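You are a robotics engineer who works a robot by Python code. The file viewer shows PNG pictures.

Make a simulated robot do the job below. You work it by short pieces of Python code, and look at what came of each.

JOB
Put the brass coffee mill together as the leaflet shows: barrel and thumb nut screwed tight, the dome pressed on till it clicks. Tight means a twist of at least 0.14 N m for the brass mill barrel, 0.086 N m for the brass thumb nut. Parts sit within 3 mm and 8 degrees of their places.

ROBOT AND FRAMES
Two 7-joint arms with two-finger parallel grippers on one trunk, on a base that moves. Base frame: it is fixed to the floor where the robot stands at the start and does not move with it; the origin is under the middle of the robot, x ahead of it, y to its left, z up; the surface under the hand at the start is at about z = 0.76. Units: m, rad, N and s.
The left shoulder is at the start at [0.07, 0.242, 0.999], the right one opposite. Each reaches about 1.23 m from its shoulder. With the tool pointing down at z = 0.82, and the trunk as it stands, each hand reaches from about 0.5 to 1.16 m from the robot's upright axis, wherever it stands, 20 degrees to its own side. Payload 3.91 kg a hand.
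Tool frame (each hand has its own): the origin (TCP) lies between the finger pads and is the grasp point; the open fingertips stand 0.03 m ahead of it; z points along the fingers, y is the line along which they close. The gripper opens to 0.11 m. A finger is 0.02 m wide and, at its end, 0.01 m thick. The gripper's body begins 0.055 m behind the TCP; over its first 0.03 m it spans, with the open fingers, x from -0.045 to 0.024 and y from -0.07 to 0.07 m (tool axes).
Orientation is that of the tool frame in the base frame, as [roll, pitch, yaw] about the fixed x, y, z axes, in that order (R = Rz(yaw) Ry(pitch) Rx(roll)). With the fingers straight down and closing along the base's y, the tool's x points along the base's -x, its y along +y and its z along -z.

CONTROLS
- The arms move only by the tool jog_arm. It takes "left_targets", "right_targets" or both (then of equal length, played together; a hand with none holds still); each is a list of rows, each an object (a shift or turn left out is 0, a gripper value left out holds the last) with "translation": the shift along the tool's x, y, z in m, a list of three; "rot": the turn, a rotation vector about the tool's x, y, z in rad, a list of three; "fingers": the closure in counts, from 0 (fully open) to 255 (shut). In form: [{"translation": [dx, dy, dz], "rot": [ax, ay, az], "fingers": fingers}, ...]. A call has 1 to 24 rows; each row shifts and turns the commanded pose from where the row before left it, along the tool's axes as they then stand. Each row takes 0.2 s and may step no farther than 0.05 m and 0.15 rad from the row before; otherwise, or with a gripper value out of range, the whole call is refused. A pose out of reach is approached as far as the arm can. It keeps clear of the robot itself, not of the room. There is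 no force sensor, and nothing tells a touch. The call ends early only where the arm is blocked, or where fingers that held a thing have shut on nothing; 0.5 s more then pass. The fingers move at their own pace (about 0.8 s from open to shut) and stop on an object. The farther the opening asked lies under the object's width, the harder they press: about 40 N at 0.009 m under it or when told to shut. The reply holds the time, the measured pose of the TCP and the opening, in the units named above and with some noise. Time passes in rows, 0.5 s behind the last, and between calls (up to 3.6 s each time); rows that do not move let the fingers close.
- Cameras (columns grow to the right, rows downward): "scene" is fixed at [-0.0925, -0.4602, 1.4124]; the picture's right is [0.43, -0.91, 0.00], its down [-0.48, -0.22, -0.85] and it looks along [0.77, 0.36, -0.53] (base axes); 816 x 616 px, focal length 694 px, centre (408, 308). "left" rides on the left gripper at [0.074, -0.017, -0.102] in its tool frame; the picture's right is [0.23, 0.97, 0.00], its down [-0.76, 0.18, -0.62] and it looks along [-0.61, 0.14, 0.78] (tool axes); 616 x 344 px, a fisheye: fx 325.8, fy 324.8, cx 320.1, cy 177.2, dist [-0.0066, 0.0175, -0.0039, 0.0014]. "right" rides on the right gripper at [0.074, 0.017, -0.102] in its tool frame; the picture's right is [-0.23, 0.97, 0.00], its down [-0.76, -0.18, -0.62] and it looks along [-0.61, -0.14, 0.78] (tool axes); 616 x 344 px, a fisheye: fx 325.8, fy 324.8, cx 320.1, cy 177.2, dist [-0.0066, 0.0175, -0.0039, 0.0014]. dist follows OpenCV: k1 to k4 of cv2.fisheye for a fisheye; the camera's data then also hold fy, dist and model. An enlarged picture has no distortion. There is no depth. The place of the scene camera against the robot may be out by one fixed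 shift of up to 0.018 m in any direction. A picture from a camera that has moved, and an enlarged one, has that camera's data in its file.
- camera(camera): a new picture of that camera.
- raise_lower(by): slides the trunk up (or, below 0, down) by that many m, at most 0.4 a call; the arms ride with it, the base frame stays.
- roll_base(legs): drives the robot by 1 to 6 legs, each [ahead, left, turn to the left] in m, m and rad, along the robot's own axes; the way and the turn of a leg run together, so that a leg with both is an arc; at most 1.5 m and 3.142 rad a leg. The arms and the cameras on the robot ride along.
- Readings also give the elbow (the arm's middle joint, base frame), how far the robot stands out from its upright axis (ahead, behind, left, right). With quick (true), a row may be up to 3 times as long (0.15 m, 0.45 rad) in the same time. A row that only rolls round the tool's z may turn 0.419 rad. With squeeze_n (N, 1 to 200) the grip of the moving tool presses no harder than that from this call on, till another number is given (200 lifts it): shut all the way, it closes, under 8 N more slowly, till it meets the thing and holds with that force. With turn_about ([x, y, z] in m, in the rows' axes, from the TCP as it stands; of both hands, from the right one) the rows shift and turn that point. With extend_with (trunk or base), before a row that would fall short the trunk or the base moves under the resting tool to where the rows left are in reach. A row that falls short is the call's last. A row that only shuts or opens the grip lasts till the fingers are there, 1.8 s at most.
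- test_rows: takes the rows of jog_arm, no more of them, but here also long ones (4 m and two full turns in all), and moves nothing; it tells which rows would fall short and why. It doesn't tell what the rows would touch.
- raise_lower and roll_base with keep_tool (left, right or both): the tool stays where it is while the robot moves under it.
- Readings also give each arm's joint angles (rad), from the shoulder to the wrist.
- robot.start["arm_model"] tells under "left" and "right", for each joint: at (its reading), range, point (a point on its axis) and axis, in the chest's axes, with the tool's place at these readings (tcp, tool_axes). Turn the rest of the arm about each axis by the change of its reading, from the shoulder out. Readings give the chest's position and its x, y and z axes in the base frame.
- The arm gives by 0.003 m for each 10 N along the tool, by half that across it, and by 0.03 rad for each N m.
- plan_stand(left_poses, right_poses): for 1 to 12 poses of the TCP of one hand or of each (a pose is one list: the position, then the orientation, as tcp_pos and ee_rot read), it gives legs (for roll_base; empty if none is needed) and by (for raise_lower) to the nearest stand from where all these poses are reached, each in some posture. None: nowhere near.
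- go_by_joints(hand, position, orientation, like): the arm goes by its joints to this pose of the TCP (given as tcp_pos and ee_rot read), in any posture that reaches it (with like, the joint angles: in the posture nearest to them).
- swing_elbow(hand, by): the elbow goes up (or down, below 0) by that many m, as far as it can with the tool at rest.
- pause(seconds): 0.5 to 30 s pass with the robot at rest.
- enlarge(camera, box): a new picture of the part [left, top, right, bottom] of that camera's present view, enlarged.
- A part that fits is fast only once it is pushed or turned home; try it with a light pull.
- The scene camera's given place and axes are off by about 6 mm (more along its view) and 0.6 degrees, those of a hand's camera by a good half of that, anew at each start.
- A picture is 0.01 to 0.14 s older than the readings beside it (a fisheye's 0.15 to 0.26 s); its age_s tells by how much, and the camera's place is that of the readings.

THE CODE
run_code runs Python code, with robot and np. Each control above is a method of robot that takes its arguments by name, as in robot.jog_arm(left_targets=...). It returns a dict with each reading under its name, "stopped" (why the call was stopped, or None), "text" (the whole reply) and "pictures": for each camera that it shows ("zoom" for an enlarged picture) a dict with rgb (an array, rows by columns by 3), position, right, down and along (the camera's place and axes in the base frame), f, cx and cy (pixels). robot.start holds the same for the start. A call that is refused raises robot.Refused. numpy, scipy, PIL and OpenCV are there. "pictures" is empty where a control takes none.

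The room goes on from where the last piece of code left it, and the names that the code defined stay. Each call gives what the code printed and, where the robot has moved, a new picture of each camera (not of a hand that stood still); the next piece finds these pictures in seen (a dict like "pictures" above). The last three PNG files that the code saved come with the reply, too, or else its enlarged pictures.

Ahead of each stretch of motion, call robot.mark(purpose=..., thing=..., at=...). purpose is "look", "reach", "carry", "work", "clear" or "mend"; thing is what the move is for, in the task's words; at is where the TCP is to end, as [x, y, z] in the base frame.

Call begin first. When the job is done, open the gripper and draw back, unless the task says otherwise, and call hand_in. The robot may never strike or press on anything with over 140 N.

Request:
begin()

```text
The code runs in /workdir/runs/start0.
time_s: 0.0
left_tcp_pos: [0.7986, 0.2596, 1.1186]
left_ee_rot: [3.139, -0.001, -3.141]
left_width: 0.11
left_joint angles: [1.772, 0.754, -1.255, 1.583, 1.733, -2.012, 0.89]
left_elbow: [0.4781, 0.5854, 1.0939]
right_tcp_pos: [0.6231, -0.494, 1.0273]
right_ee_rot: [-3.141, 0.0, -3.138]
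right_width: 0.1103
right_joint angles: [1.482, 1.297, -1.009, 1.97, -1.403, 2.011, -2.44]
right_elbow: [0.2478, -0.7571, 1.0054]
trunk travel left (down, up): [-0.444, 0.496]
robot x, y, heading: [-0.0007, -0.0022, 0.0]
stands out: [0.865, 0.27, 0.679, 0.847]
chest position: [0.0085, -0.0015, 0.9993]
chest axes: [[1.0, 0.0, -0.0087], [0.0, 1.0, 0.0016], [0.0087, -0.0016, 1.0]]
at 0 s; pictures: scene, right, left
```

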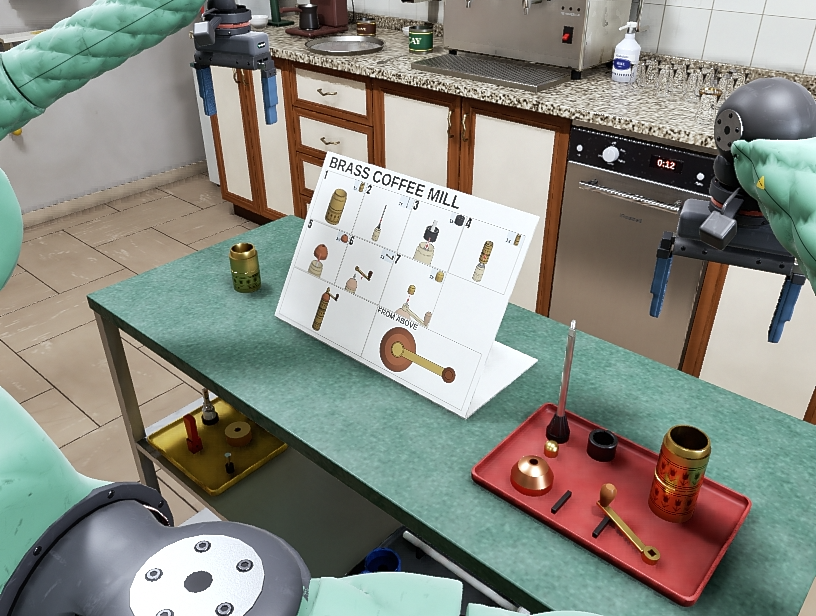

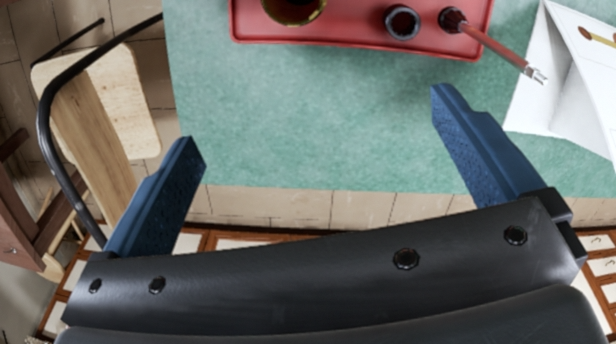

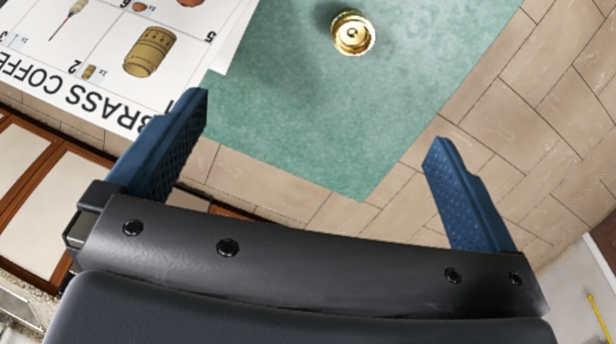

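```python
from PIL import Image
def save(r,name):
    Image.fromarray(r['pictures']['zoom']['rgb']).save(name)
r=robot.enlarge(camera='scene',box=[270,140,550,420]); save(r,'a.png'); print(r['text']); print(r['pictures']['zoom']['rgb'].shape)
r=robot.enlarge(camera='scene',box=[460,310,770,610]); save(r,'b.png')
r=robot.enlarge(camera='scene',box=[140,370,300,500]); save(r,'c.png')
print(robot.start.keys()); print(robot.start['arm_model'])
```

```text
2.20 times; it has an f, cx and cy of its own
(616, 816, 3)
dict_keys(['stopped', 'text', 'time_s', 'left_tcp_pos', 'left_ee_rot', 'left_width', 'left_joint angles', 'left_elbow', 'right_tcp_pos', 'right_ee_rot', 'right_width', 'right_joint angles', 'right_elbow', 'trunk travel left (down, up)', 'robot x, y, heading', 'stands out', 'chest position', 'chest axes', 'pictures', 'arm_model'])
{'left': {'at': [1.77203, 0.75363, -1.25524, 1.58354, 1.73294, -2.01271, 0.88959], 'range': [[-1.15192, 2.96706], [-0.40143, 2.56563], [-2.56563, 2.56563], [0.03491, 2.51327], [-2.86234, 2.86234], [-2.00713, 2.00713], [-3.00197, 3.00197]], 'point': [[0.0613, 0.1575, 0.001], [0.0613, 0.2441, 0.0009], [0.177, 0.3552, 0.0254], [0.4682, 0.5886, 0.0988], [0.5848, 0.5017, 0.1746], [0.7757, 0.2636, 0.3234], [0.7766, 0.2635, 0.2684]], 'axis': [[0.0, -1.0, 0.0016], [-0.2084, 0.0016, 0.978], [-0.7132, -0.6845, -0.1509], [0.4058, -0.2278, -0.8851], [-0.5623, 0.7012, -0.4383], [-0.7765, -0.63, -0.0116], [-0.0164, 0.0019, 0.9999]], 'slides': [False, False, False, False, False, False, False], 'tcp': [0.7788, 0.2633, 0.1334], 'tool_axes': [[-0.9999, -0.0004, -0.0164], [-0.0003, 1.0, -0.0019], [0.0164, -0.0019, -0.9999]]}, 'right': {'at': [1.48109, 1.29748, -1.00897, 1.97083, -1.40377, 2.01097, -2.43927], 'range': [[-1.15192, 2.96706], [-0.40143, 2.56563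], [-2.56563, 2.56563], [0.03491, 2.51327], [-2.86234, 2.86234], [-2.00713, 2.00713], [-3.00197, 3.00197]], 'point': [[0.0613, -0.1543, 0.0015], [0.0613, -0.2409, 0.0017], [0.105, -0.3971, -0.0016], [0.2386, -0.7531, 0.0079], [0.3692, -0.6891, 0.0836], [0.6011, -0.4901, 0.2316], [0.602, -0.4903, 0.1766]], 'axis': [[0.0, -1.0, 0.0016], [-0.0809, -0.0016, -0.9967], [0.2691, -0.9629, -0.0203], [-0.4429, -0.1424, 0.8852], [0.6829, 0.5862, 0.4359], [-0.6465, 0.7628, -0.0128], [0.0166, -0.0027, -0.9999]], 'slides': [False, False, False, False, False, False, False], 'tcp': [0.6042, -0.4906, 0.0416], 'tool_axes': [[-0.9999, -0.0009, -0.0166], [-0.0009, 1.0, -0.0027], [0.0166, -0.0027, -0.9999]]}}
at 0 s; pictures: a.png, b.png, c.png
```

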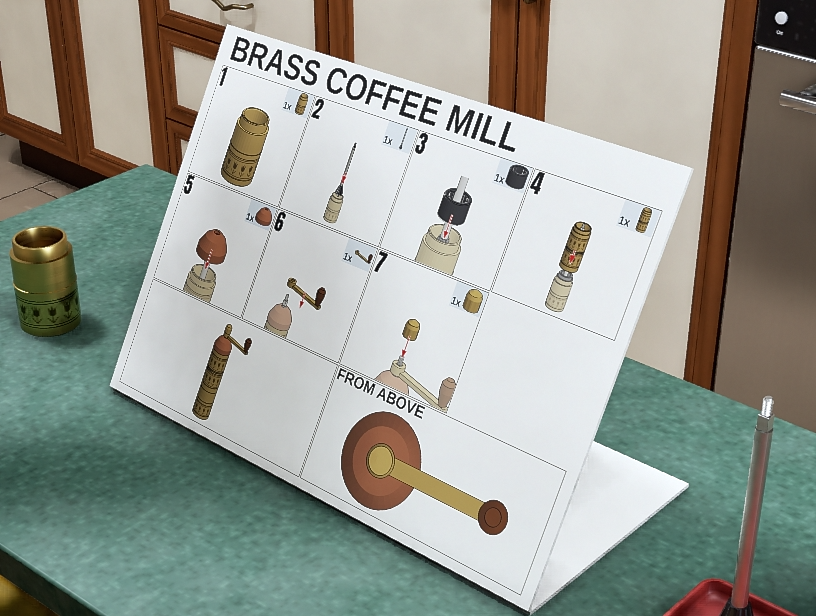

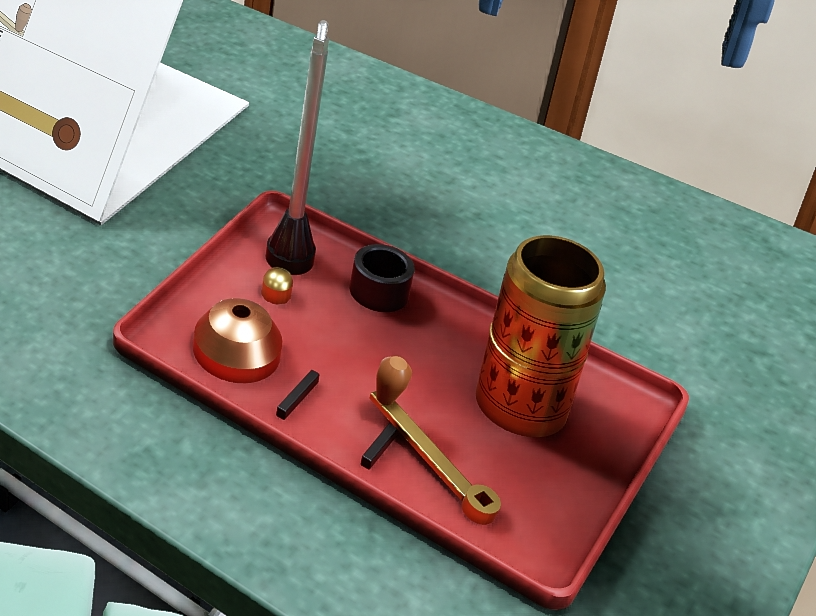

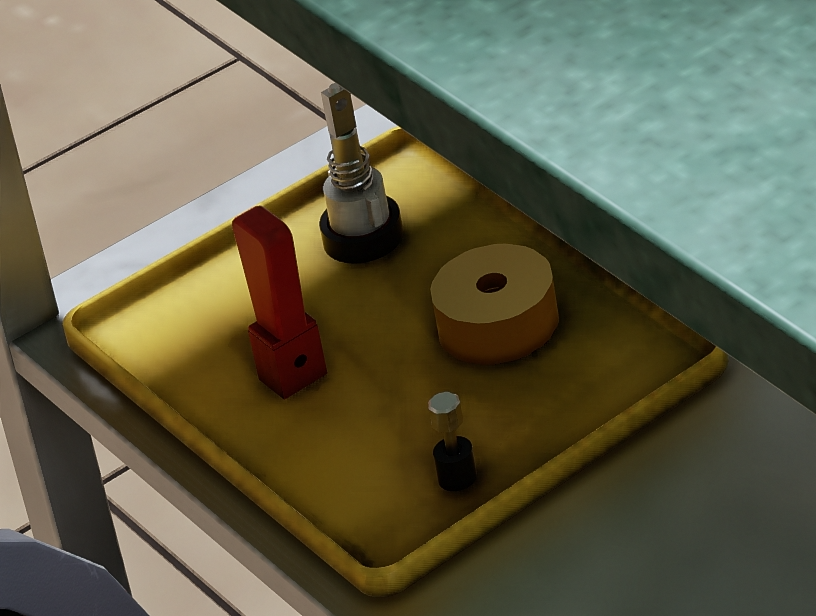

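```python
r=robot.enlarge(camera='scene',box=[305,160,425,255]); save(r,'a.png')
r=robot.enlarge(camera='scene',box=[400,195,535,297]); save(r,'b.png')
r=robot.enlarge(camera='scene',box=[285,215,415,315]); save(r,'c.png')
```

```text
at 0 s; pictures: a.png, b.png, c.png
```

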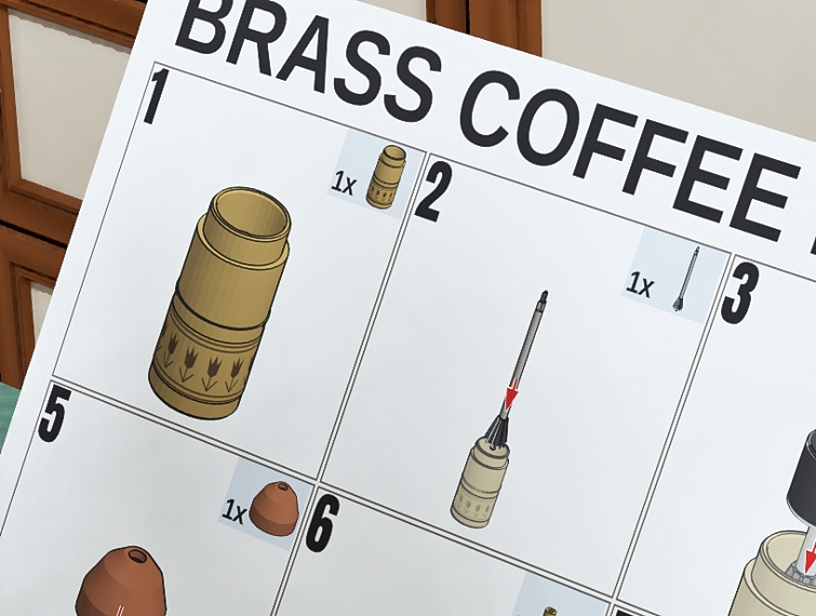

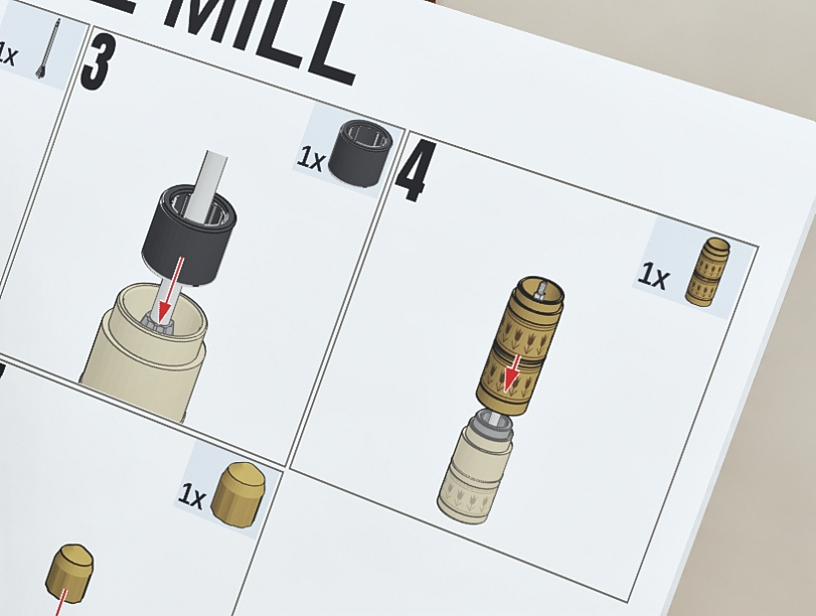

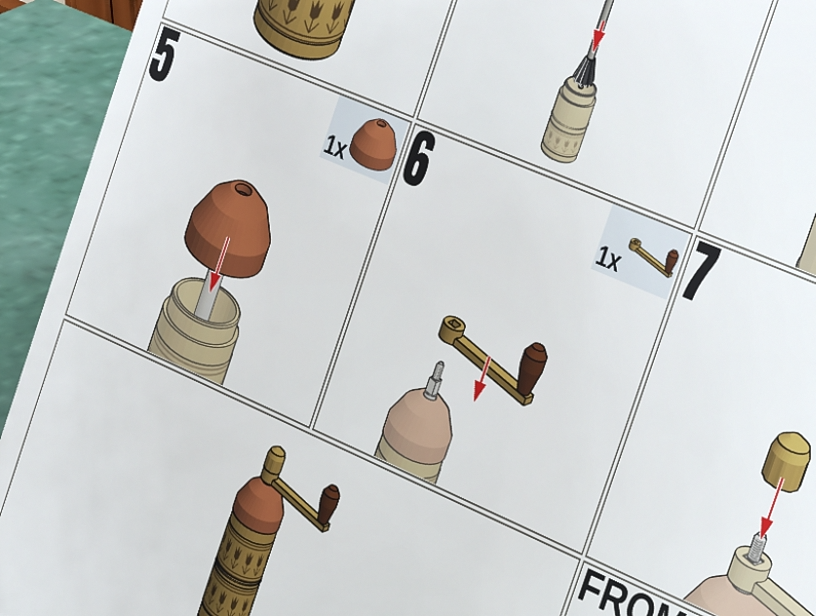

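```python
r=robot.enlarge(camera='scene',box=[365,250,485,340]); save(r,'a.png')
r=robot.enlarge(camera='scene',box=[275,265,395,355]); save(r,'b.png')
r=robot.enlarge(camera='scene',box=[195,230,295,305]); save(r,'c.png')
```

```text
at 0 s; pictures: a.png, b.png, c.png
```

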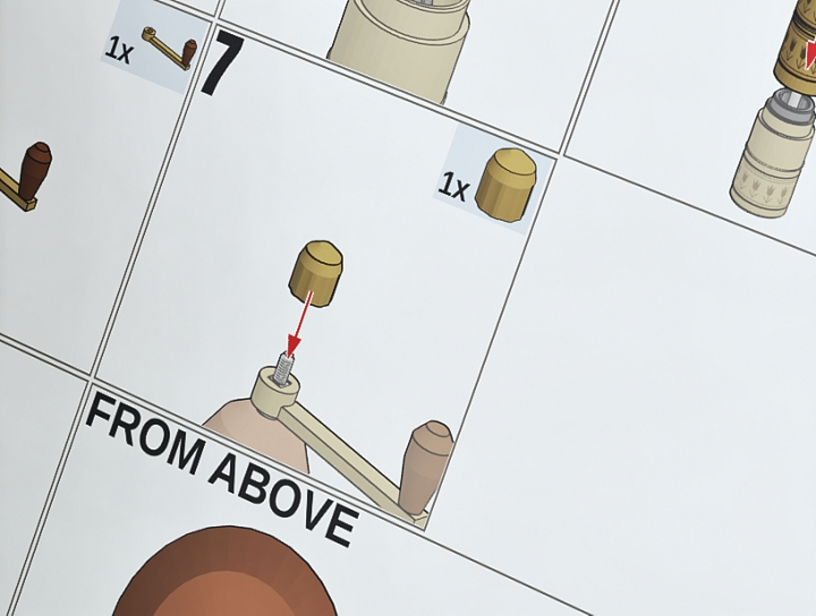

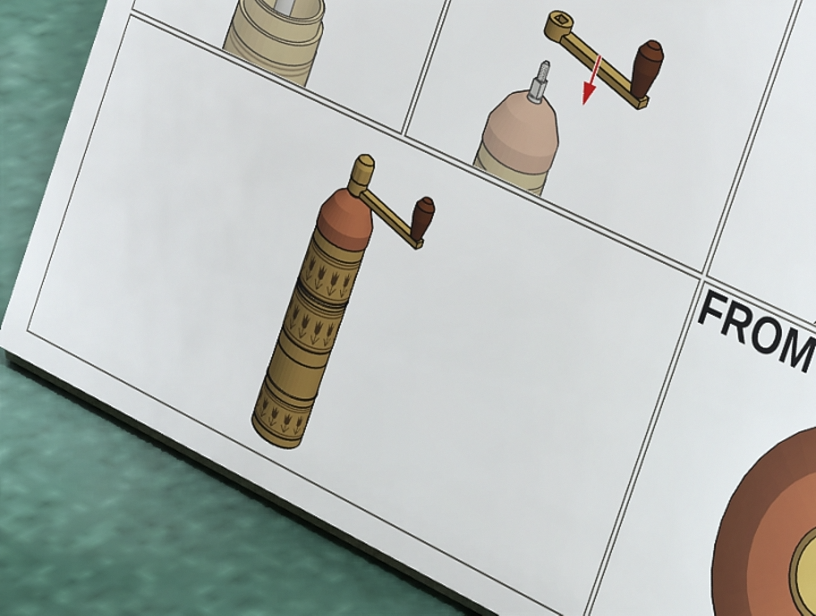

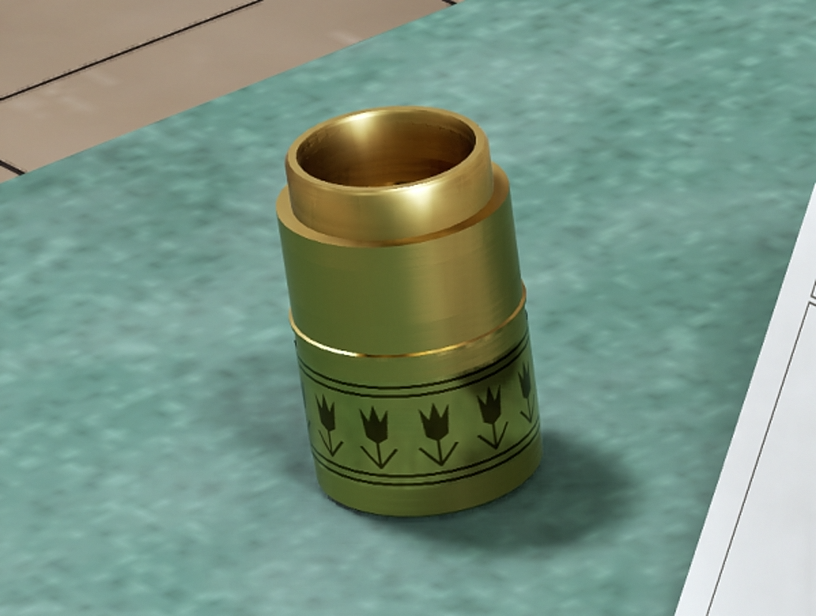

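```python
r=robot.enlarge(camera='left',box=[310,0,400,66]); save(r,'a.png'); ZL=r['pictures']['zoom']
r=robot.enlarge(camera='left',box=[0,0,240,140]); save(r,'b.png')
r=robot.enlarge(camera='right',box=[370,0,560,100]); save(r,'c.png'); ZR=r['pictures']['zoom']
for k,v in robot.start['pictures'].items(): print(k,{a:b for a,b in v.items() if a!='rgb'})
print({a:b for a,b in ZL.items() if a!='rgb'})
```

```text
scene {'position': array([-0.0925, -0.4602,  1.4124]), 'right': array([ 0.4253, -0.905 ,  0.    ]), 'down': array([-0.4756, -0.2235, -0.8508]), 'along': array([ 0.77  ,  0.3619, -0.5255]), 'f': 694.0, 'cx': 408.0, 'cy': 308.0, 'age_s': 0.092}
right {'position': array([ 0.5478, -0.4773,  1.1279]), 'right': array([2.280e-01, 9.737e-01, 9.000e-04]), 'down': array([ 0.7617, -0.179 ,  0.6226]), 'along': array([ 0.6064, -0.1413, -0.7825]), 'f': 325.8, 'cx': 320.1, 'cy': 177.2, 'fy': 324.8, 'dist': array([-0.0066,  0.0175, -0.0039,  0.0014]), 'model': 'fisheye', 'age_s': 0.238}
left {'position': array([0.7263, 0.2422, 1.2209]), 'right': array([-0.2288,  0.9735,  0.0014]), 'down': array([0.7621, 0.1782, 0.6224]), 'along': array([ 0.6057,  0.1435, -0.7826]), 'f': 325.8, 'cx': 320.1, 'cy': 177.2, 'fy': 324.8, 'dist': array([-0.0066,  0.0175, -0.0039,  0.0014]), 'model': 'fisheye', 'age_s': 0.241}
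{'position': array([0.7263, 0.2422, 1.2209]), 'right': array([-0.2288,  0.9735,  0.0014]), 'down': array([0.7621, 0.1782, 0.6224]), 'along': array([ 0.6057,  0.1435, -0.7826]), 'f': 1964.1, 'cx': 67.4, 'cy': 1268.3, 'age_s': 0.241}
at 0 s; pictures: a.png, b.png, c.png
```

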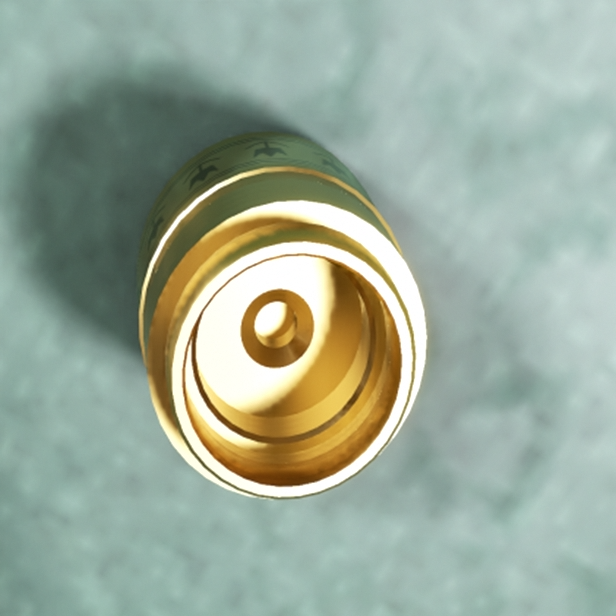

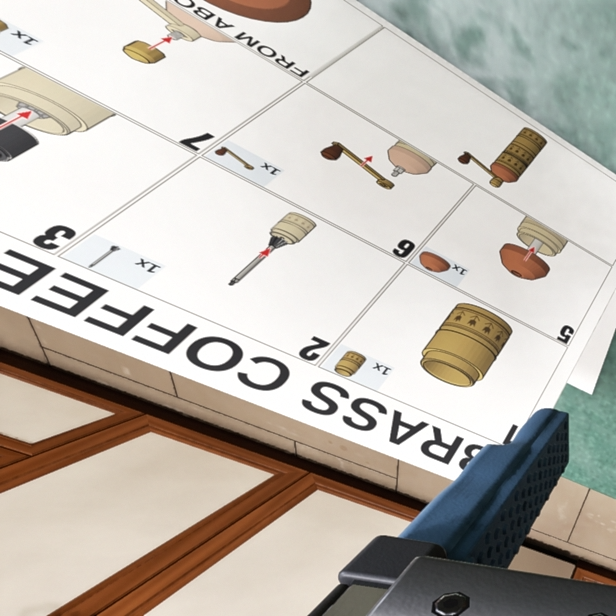

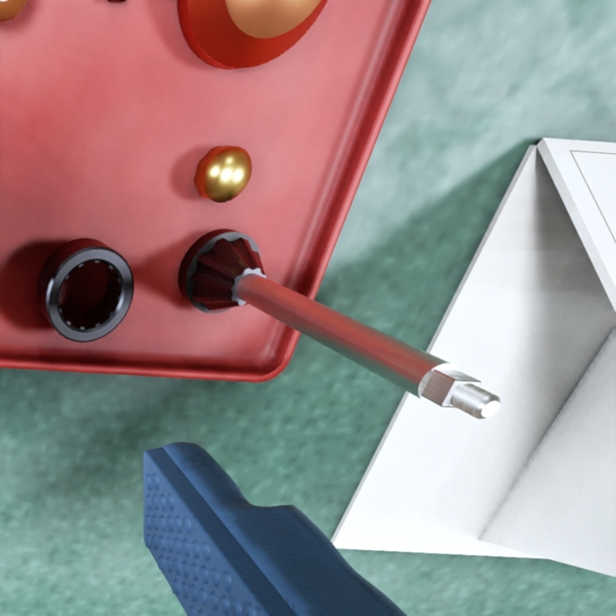

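```python
import cv2, pickle, time
from scipy.spatial.transform import Rotation as Rot
from scipy.optimize import least_squares
np.set_printoptions(precision=4,suppress=True,linewidth=160)
PICS={}
STATE=dict(robot.start)
def zoom(cam,box,key=None,fn=None):
    r=robot.enlarge(camera=cam,box=[float(b) for b in box]); p=dict(r['pictures']['zoom']); p['cam']=cam
    p['state']={k:v for k,v in STATE.items() if k not in('pictures','arm_model','text')}
    if key: PICS[key]=p
    if fn: Image.fromarray(p['rgb']).save(fn)
    return p
def axes(p):
    M=np.array([p['right'],p['down'],p['along']],float).T
    U,_,V=np.linalg.svd(M); return U@V
def cray(p,uv):
    uv=np.atleast_2d(np.array(uv,float))
    x=(uv[:,0]-p['cx'])/p['f']; y=(uv[:,1]-p['cy'])/p.get('fy',p['f'])
    if p.get('model')=='fisheye':
        td=np.hypot(x,y); t=td.copy(); k=p['dist']
        for _ in range(10): t=td/(1+k[0]*t**2+k[1]*t**4+k[2]*t**6+k[3]*t**8)
        s=np.sin(t)/np.maximum(td,1e-9); d=np.c_[x*s,y*s,np.cos(t)]
    else:
        d=np.c_[x,y,np.ones_like(x)]; d/=np.linalg.norm(d,axis=1)[:,None]
    return d
def ray(p,uv): return np.array(p['position'],float), (cray(p,uv)@axes(p).T)[0]
def proj(p,X):
    c=(np.atleast_2d(X)-p['position'])@axes(p)
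    if p.get('model')=='fisheye':
        r=np.hypot(c[:,0],c[:,1]); t=np.arctan2(r,c[:,2]); k=p['dist']
        td=t*(1+k[0]*t**2+k[1]*t**4+k[2]*t**6+k[3]*t**8); s=td/np.maximum(r,1e-12)
        return np.c_[p['cx']+p['f']*c[:,0]*s,p['cy']+p['fy']*c[:,1]*s]
    return np.c_[p['cx']+p['f']*c[:,0]/c[:,2],p['cy']+p['f']*c[:,1]/c[:,2]]
def onz(p,uv,z):
    o,d=ray(p,uv); return o+d*(z-o[2])/d[2]
def tri(*obs):
    A=np.zeros((3,3));b=np.zeros(3);rs=[ray(p,uv) for p,uv in obs]
    for o,d in rs: M=np.eye(3)-np.outer(d,d);A+=M;b+=M@o
    X=np.linalg.solve(A,b)
    return X,[float(np.linalg.norm(np.cross(X-o,d))) for o,d in rs]
for k,v in robot.start['pictures'].items(): PICS['start_'+k]=dict(v,cam=k)
zoom('scene',[490,400,626,503],'s_parts1','a.png')
zoom('scene',[545,472,681,575],'s_crank','b.png')
zoom('scene',[610,418,752,525],'s_barrel','c.png')
r=robot.camera(camera='right'); print(r['text'], r.keys())
```

```text
taken dict_keys(['stopped', 'text', 'taken', 'pictures'])
at 0 s; pictures: a.png, b.png, c.png
```

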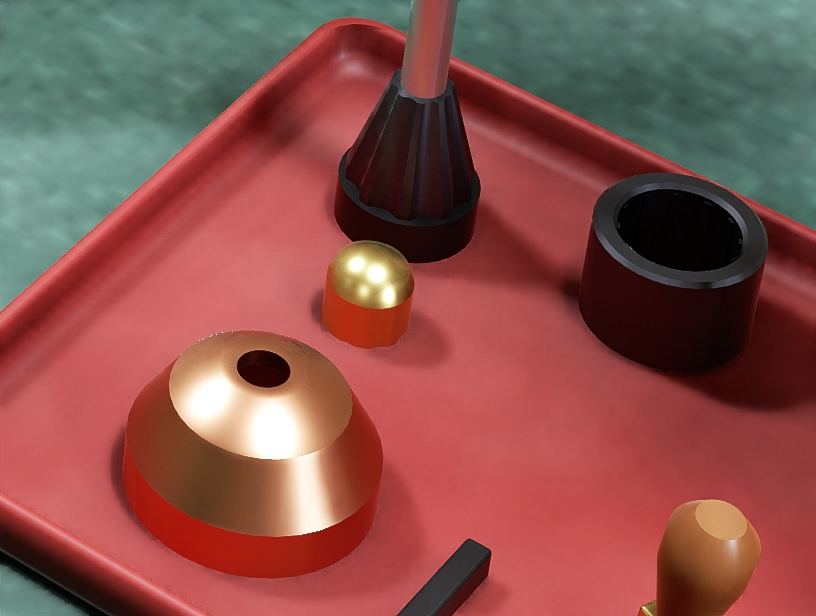

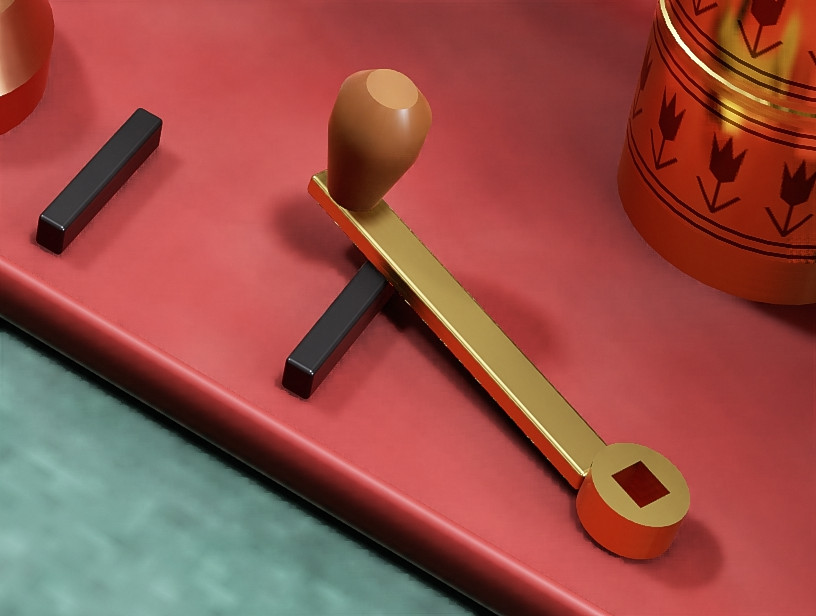

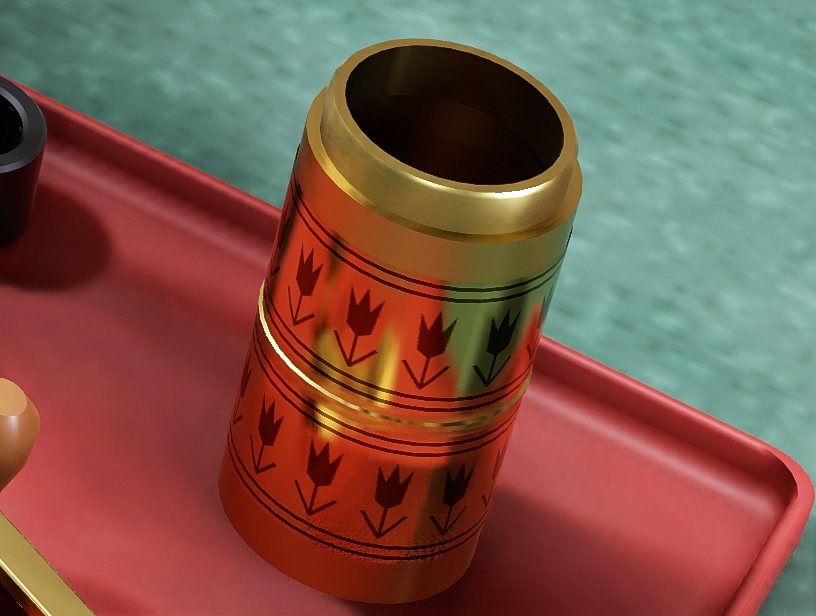

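```python
zoom('scene',[505,305,641,408],'s_sptop','a.png')
zoom('scene',[570,130,816,350],'s_rgrip','b.png')
zoom('scene',[150,0,330,135],'s_lgrip','c.png')
```

```text
at 0 s; pictures: a.png, b.png, c.png
```

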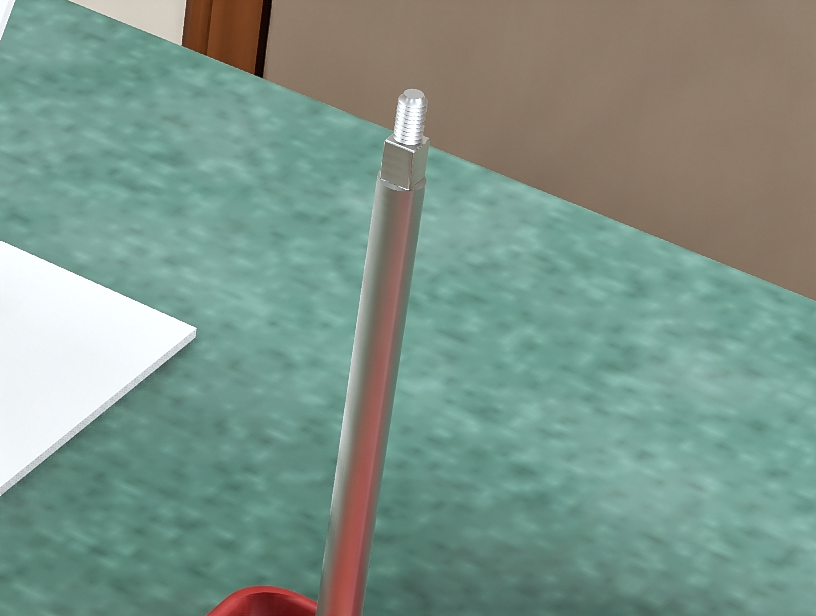

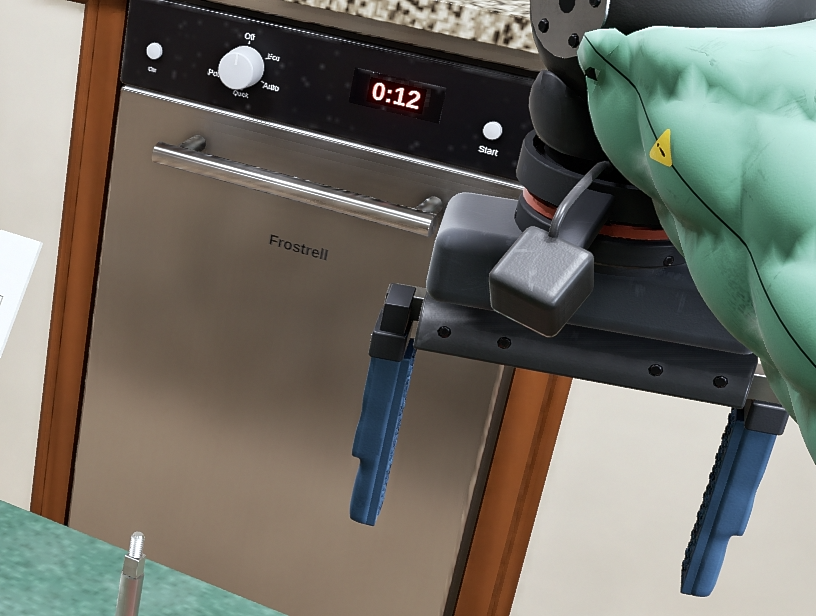

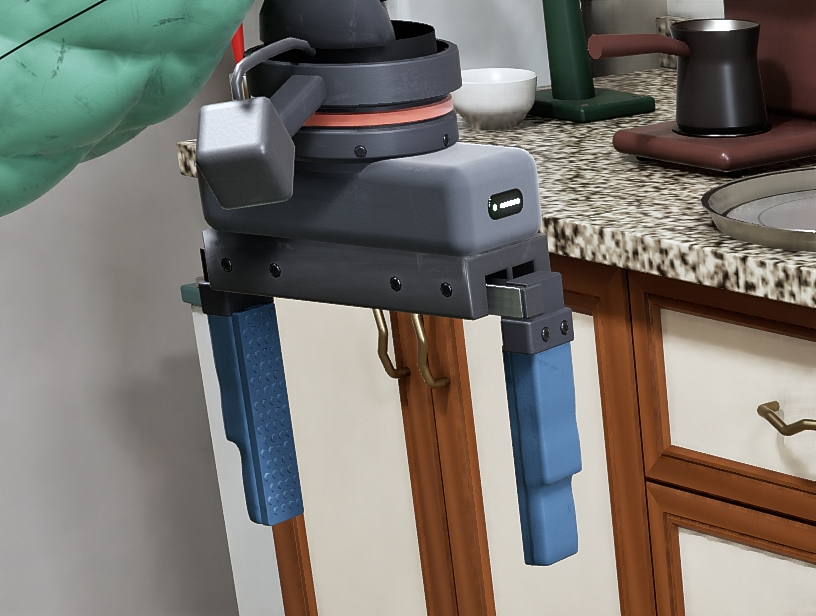

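```python
zoom('right',[375,0,485,40],'r0_ring','a.png')
zoom('right',[470,20,580,120],'r0_sptop','b.png')
zoom('right',[200,0,440,20],'r0_barrel','c.png')
zoom('scene',[177,216,313,319],'s_cup')
zoom('left',[302,0,405,66],'l0_cup')
for k in ['r0_ring','r0_sptop','r0_barrel','s_cup','l0_cup']: print(k,PICS[k]['f'],PICS[k]['cx'],PICS[k]['cy'],PICS[k]['position'])
```

```text
r0_ring 1388.5 -252.0 1091.0 [ 0.5478 -0.4773  1.1279]
r0_sptop 963.5 -483.6 734.0 [ 0.5478 -0.4773  1.1279]
r0_barrel 712.2 308.1 723.2 [ 0.5478 -0.4773  1.1279]
s_cup 4150.6 1382.8 550.2 [-0.0925 -0.4602  1.4124]
l0_cup 1710.6 106.1 1146.6 [0.7263 0.2422 1.2209]
at 0 s; pictures: a.png, b.png, c.png
```

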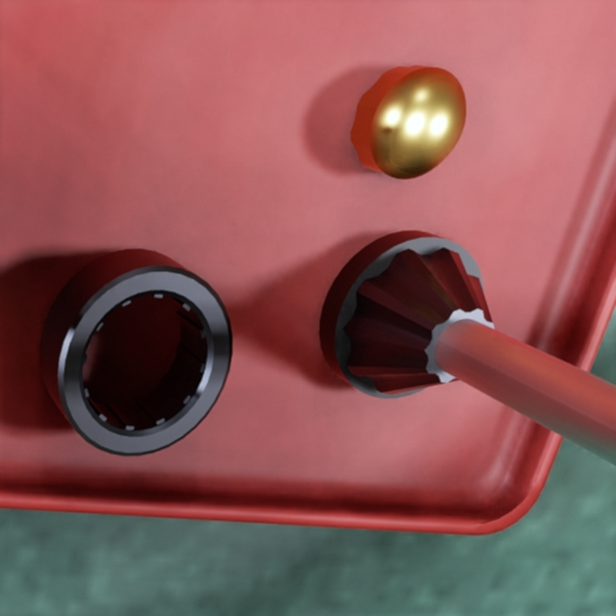

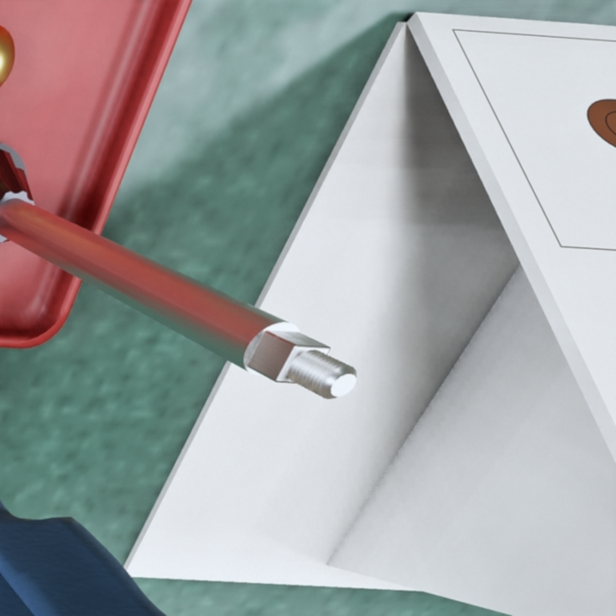

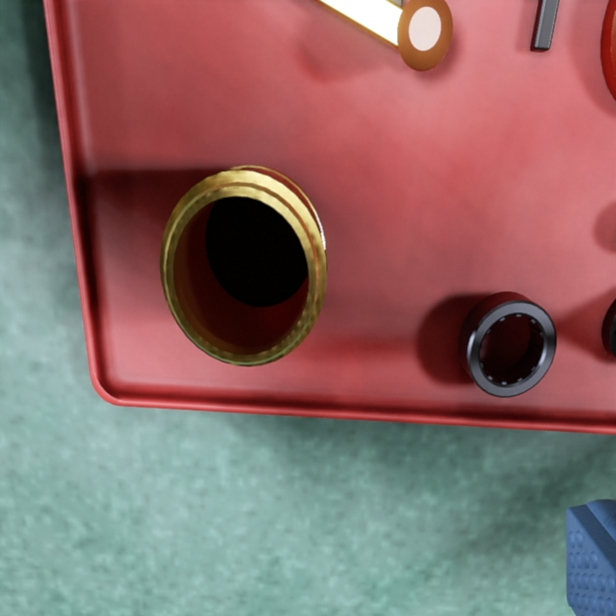

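```python
P=PICS
print('spindle top',tri((P['s_sptop'],(413,94)),(P['r0_sptop'],(344,385))))
print('ring top',tri((P['s_parts1'],(680,227)),(P['r0_ring'],(146,361))))
print('barrel top',tri((P['s_barrel'],(455,115)),(P['r0_barrel'],(242,277))))
print('knob top',tri((P['s_crank'],(392,89)),(P['r0_barrel'],(425,29))))
print('leaflet corner',tri((P['s_sptop'],(196,328)),(P['r0_sptop'],(130,576))))
print('nut',tri((P['s_parts1'],(370,278)),(P['r0_ring'],(416,123))))
Image.fromarray(P['s_cup']['rgb']).save('a.png');Image.fromarray(P['l0_cup']['rgb']).save('b.png')
def TR(st,h): return np.array(st[h+'_tcp_pos'],float),Rot.from_euler('xyz',st[h+'_ee_rot']).as_matrix()
for h,k in (('right','s_rgrip'),('left','s_lgrip')):
    t,R=TR(STATE,h)
    pts=np.array([[x,y,0.03] for y in(-.055,.055) for x in(-.01,.01)])
    print(h,proj(P[k],pts@R.T+t))
    print(proj(P['start_'+h],pts@R.T+t))
    print((P['start_'+h]['position']-t)@R, R.T@axes(P['start_'+h]))
```

```text
spindle top (array([ 0.6419, -0.341 ,  0.9502]), [0.0019342753320088922, 0.0019342753320089087])
ring top (array([ 0.6301, -0.4043,  0.7934]), [0.0030186951767001767, 0.0030186951767001815])
barrel top (array([ 0.5704, -0.4994,  0.8808]), [0.0030299972421212757, 0.0030299972421214886])
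knob top (array([ 0.5258, -0.4308,  0.8149]), [0.003022922266441704, 0.0030229222664417046])
leaflet corner (array([ 0.8093, -0.2652,  0.7594]), [0.00033514141547974887, 0.00033514141547957285])
nut (array([ 0.6016, -0.3445,  0.7785]), [0.002832784899773683, 0.002832784899773716])
right [[688.601  570.9102]
 [687.5778 597.8262]
 [390.3963 506.953 ]
 [383.4435 531.202 ]]
[[223.0675 170.7936]
 [207.4826 139.3432]
 [437.8601 128.7257]
 [435.9929  91.3985]]
[ 0.0752  0.0169 -0.1006] [[-0.2315 -0.7611 -0.6059]
 [ 0.9728 -0.1821 -0.143 ]
 [-0.0015 -0.6225  0.7826]]
left [[547.3868 537.4868]
 [514.0424 552.7656]
 [295.1282 499.0344]
 [259.5092 513.252 ]]
[[204.3914 122.3485]
 [206.4454  84.6408]
 [419.4388 164.3732]
 [434.8898 132.5256]]
[ 0.0724 -0.0171 -0.1023] [[ 0.2282 -0.7616 -0.6066]
 [ 0.9736  0.1794  0.1411]
 [ 0.0013 -0.6228  0.7824]]
at 0 s; pictures: a.png, b.png
```

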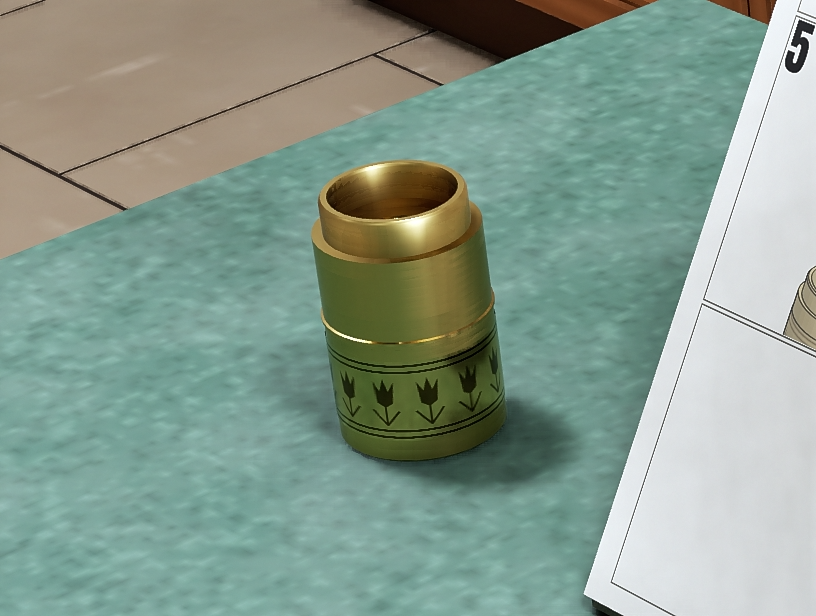

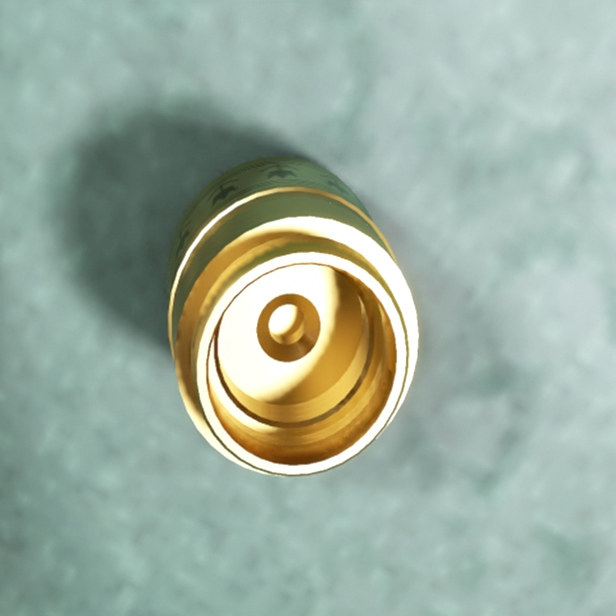

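```python
def montage(ps,fn,cols=2):
    ims=[p['rgb'] if isinstance(p,dict) else p for p in ps]
    H=max(i.shape[0] for i in ims);W=max(i.shape[1] for i in ims);rows=(len(ims)+cols-1)//cols
    M=np.zeros((rows*H,cols*W,3),np.uint8)
    for n,i in enumerate(ims): M[n//cols*H:n//cols*H+i.shape[0],n%cols*W:n%cols*W+i.shape[1]]=i
    Image.fromarray(M).save(fn)
a=zoom('right',[80,125,230,300],'r0_fA');b=zoom('right',[385,75,560,275],'r0_fB');montage([a,b],'a.png')
a=zoom('left',[90,80,245,260],'l0_fA');b=zoom('left',[400,125,540,295],'l0_fB');montage([a,b],'b.png')
a=zoom('scene',[640,215,816,348],'s0_rf');b=zoom('scene',[165,25,301,128],'s0_lf');montage([a,b],'c.png')
```

```text
at 0 s; pictures: a.png, b.png, c.png
```

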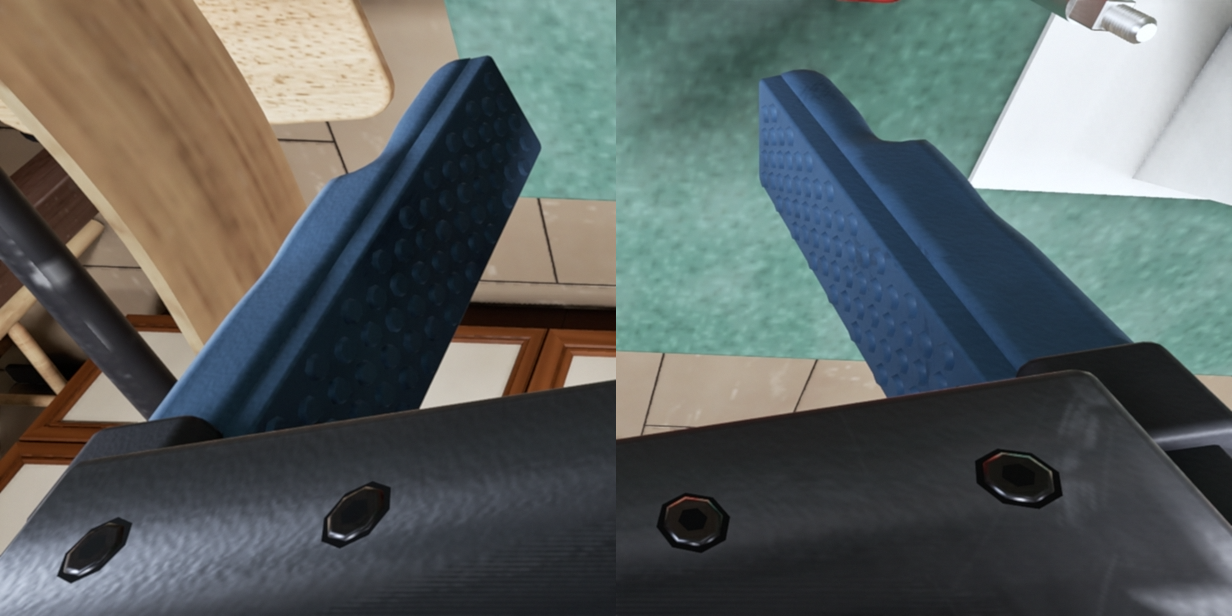

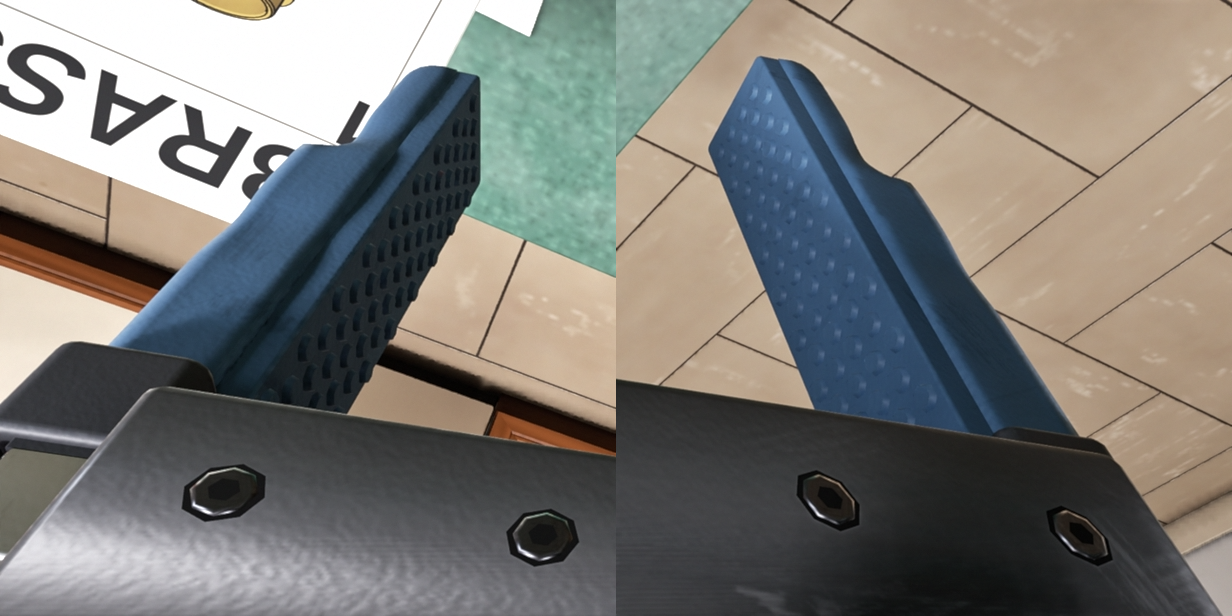

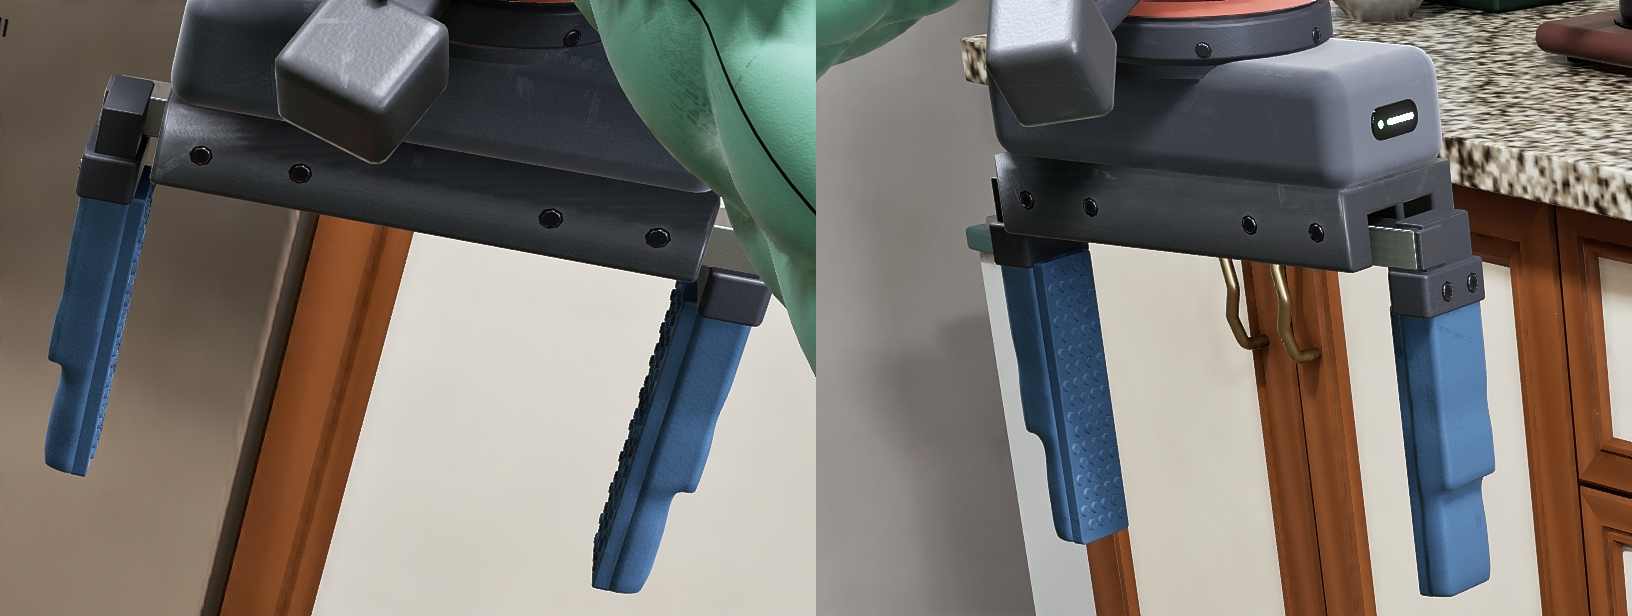

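```python
STOP=0; STOPS={0:{k:v for k,v in STATE.items() if k not in('pictures','arm_model','text')}}
for p in PICS.values(): p['stop']=0
def zoom(cam,box,key=None,fn=None):
    r=robot.enlarge(camera=cam,box=[float(b) for b in box]); p=dict(r['pictures']['zoom']); p['cam']=cam; p['stop']=STOP
    if key: PICS[key]=p; p['key']=key
    if fn: Image.fromarray(p['rgb']).save(fn)
    return p
def ortho(p,x0,x1,y0,y1,z,res=0.001):
    xs=np.arange(x1,x0,-res);ys=np.arange(y1,y0,-res)
    X,Y=np.meshgrid(xs,ys,indexing='ij');W=np.c_[X.ravel(),Y.ravel(),np.full(X.size,z)]
    uv=proj(p,W); front=((W-p['position'])@axes(p))[:,2]>0.01
    uv[~front]=-10
    uv=uv.reshape(X.shape+(2,)).astype(np.float32)
    return cv2.remap(p['rgb'],uv[...,0],uv[...,1],cv2.INTER_LINEAR,borderValue=0),xs,ys
zoom('scene',[80,205,340,401],'sT1');zoom('scene',[490,290,816,536],'sT2');zoom('scene',[230,320,560,569],'sT3');zoom('scene',[500,378,816,616],'sT4')
zoom('right',[165,10,345,190],'r0_T1');zoom('right',[330,0,540,200],'r0_T2')
zoom('left',[210,0,400,190],'l0_T1');zoom('left',[330,0,520,170],'l0_T2');zoom('left',[250,0,500,30],'l0_T3')
ims=[ortho(P[k],0.4,1.05,0.05,0.6,0.76)[0] for k in('sT1','l0_T1','l0_T2','l0_T3')]
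montage(ims,'a.png',4)
ims=[ortho(P[k],0.4,1.05,-0.8,-0.15,0.76)[0] for k in('sT2','r0_T1','r0_T2')]
montage(ims,'b.png',3)
Image.fromarray(ortho(P['start_scene'],0.3,1.05,-0.8,0.6,0.76)[0]).save('c.png')
```

```text
at 0 s; pictures: b.png, c.png
```

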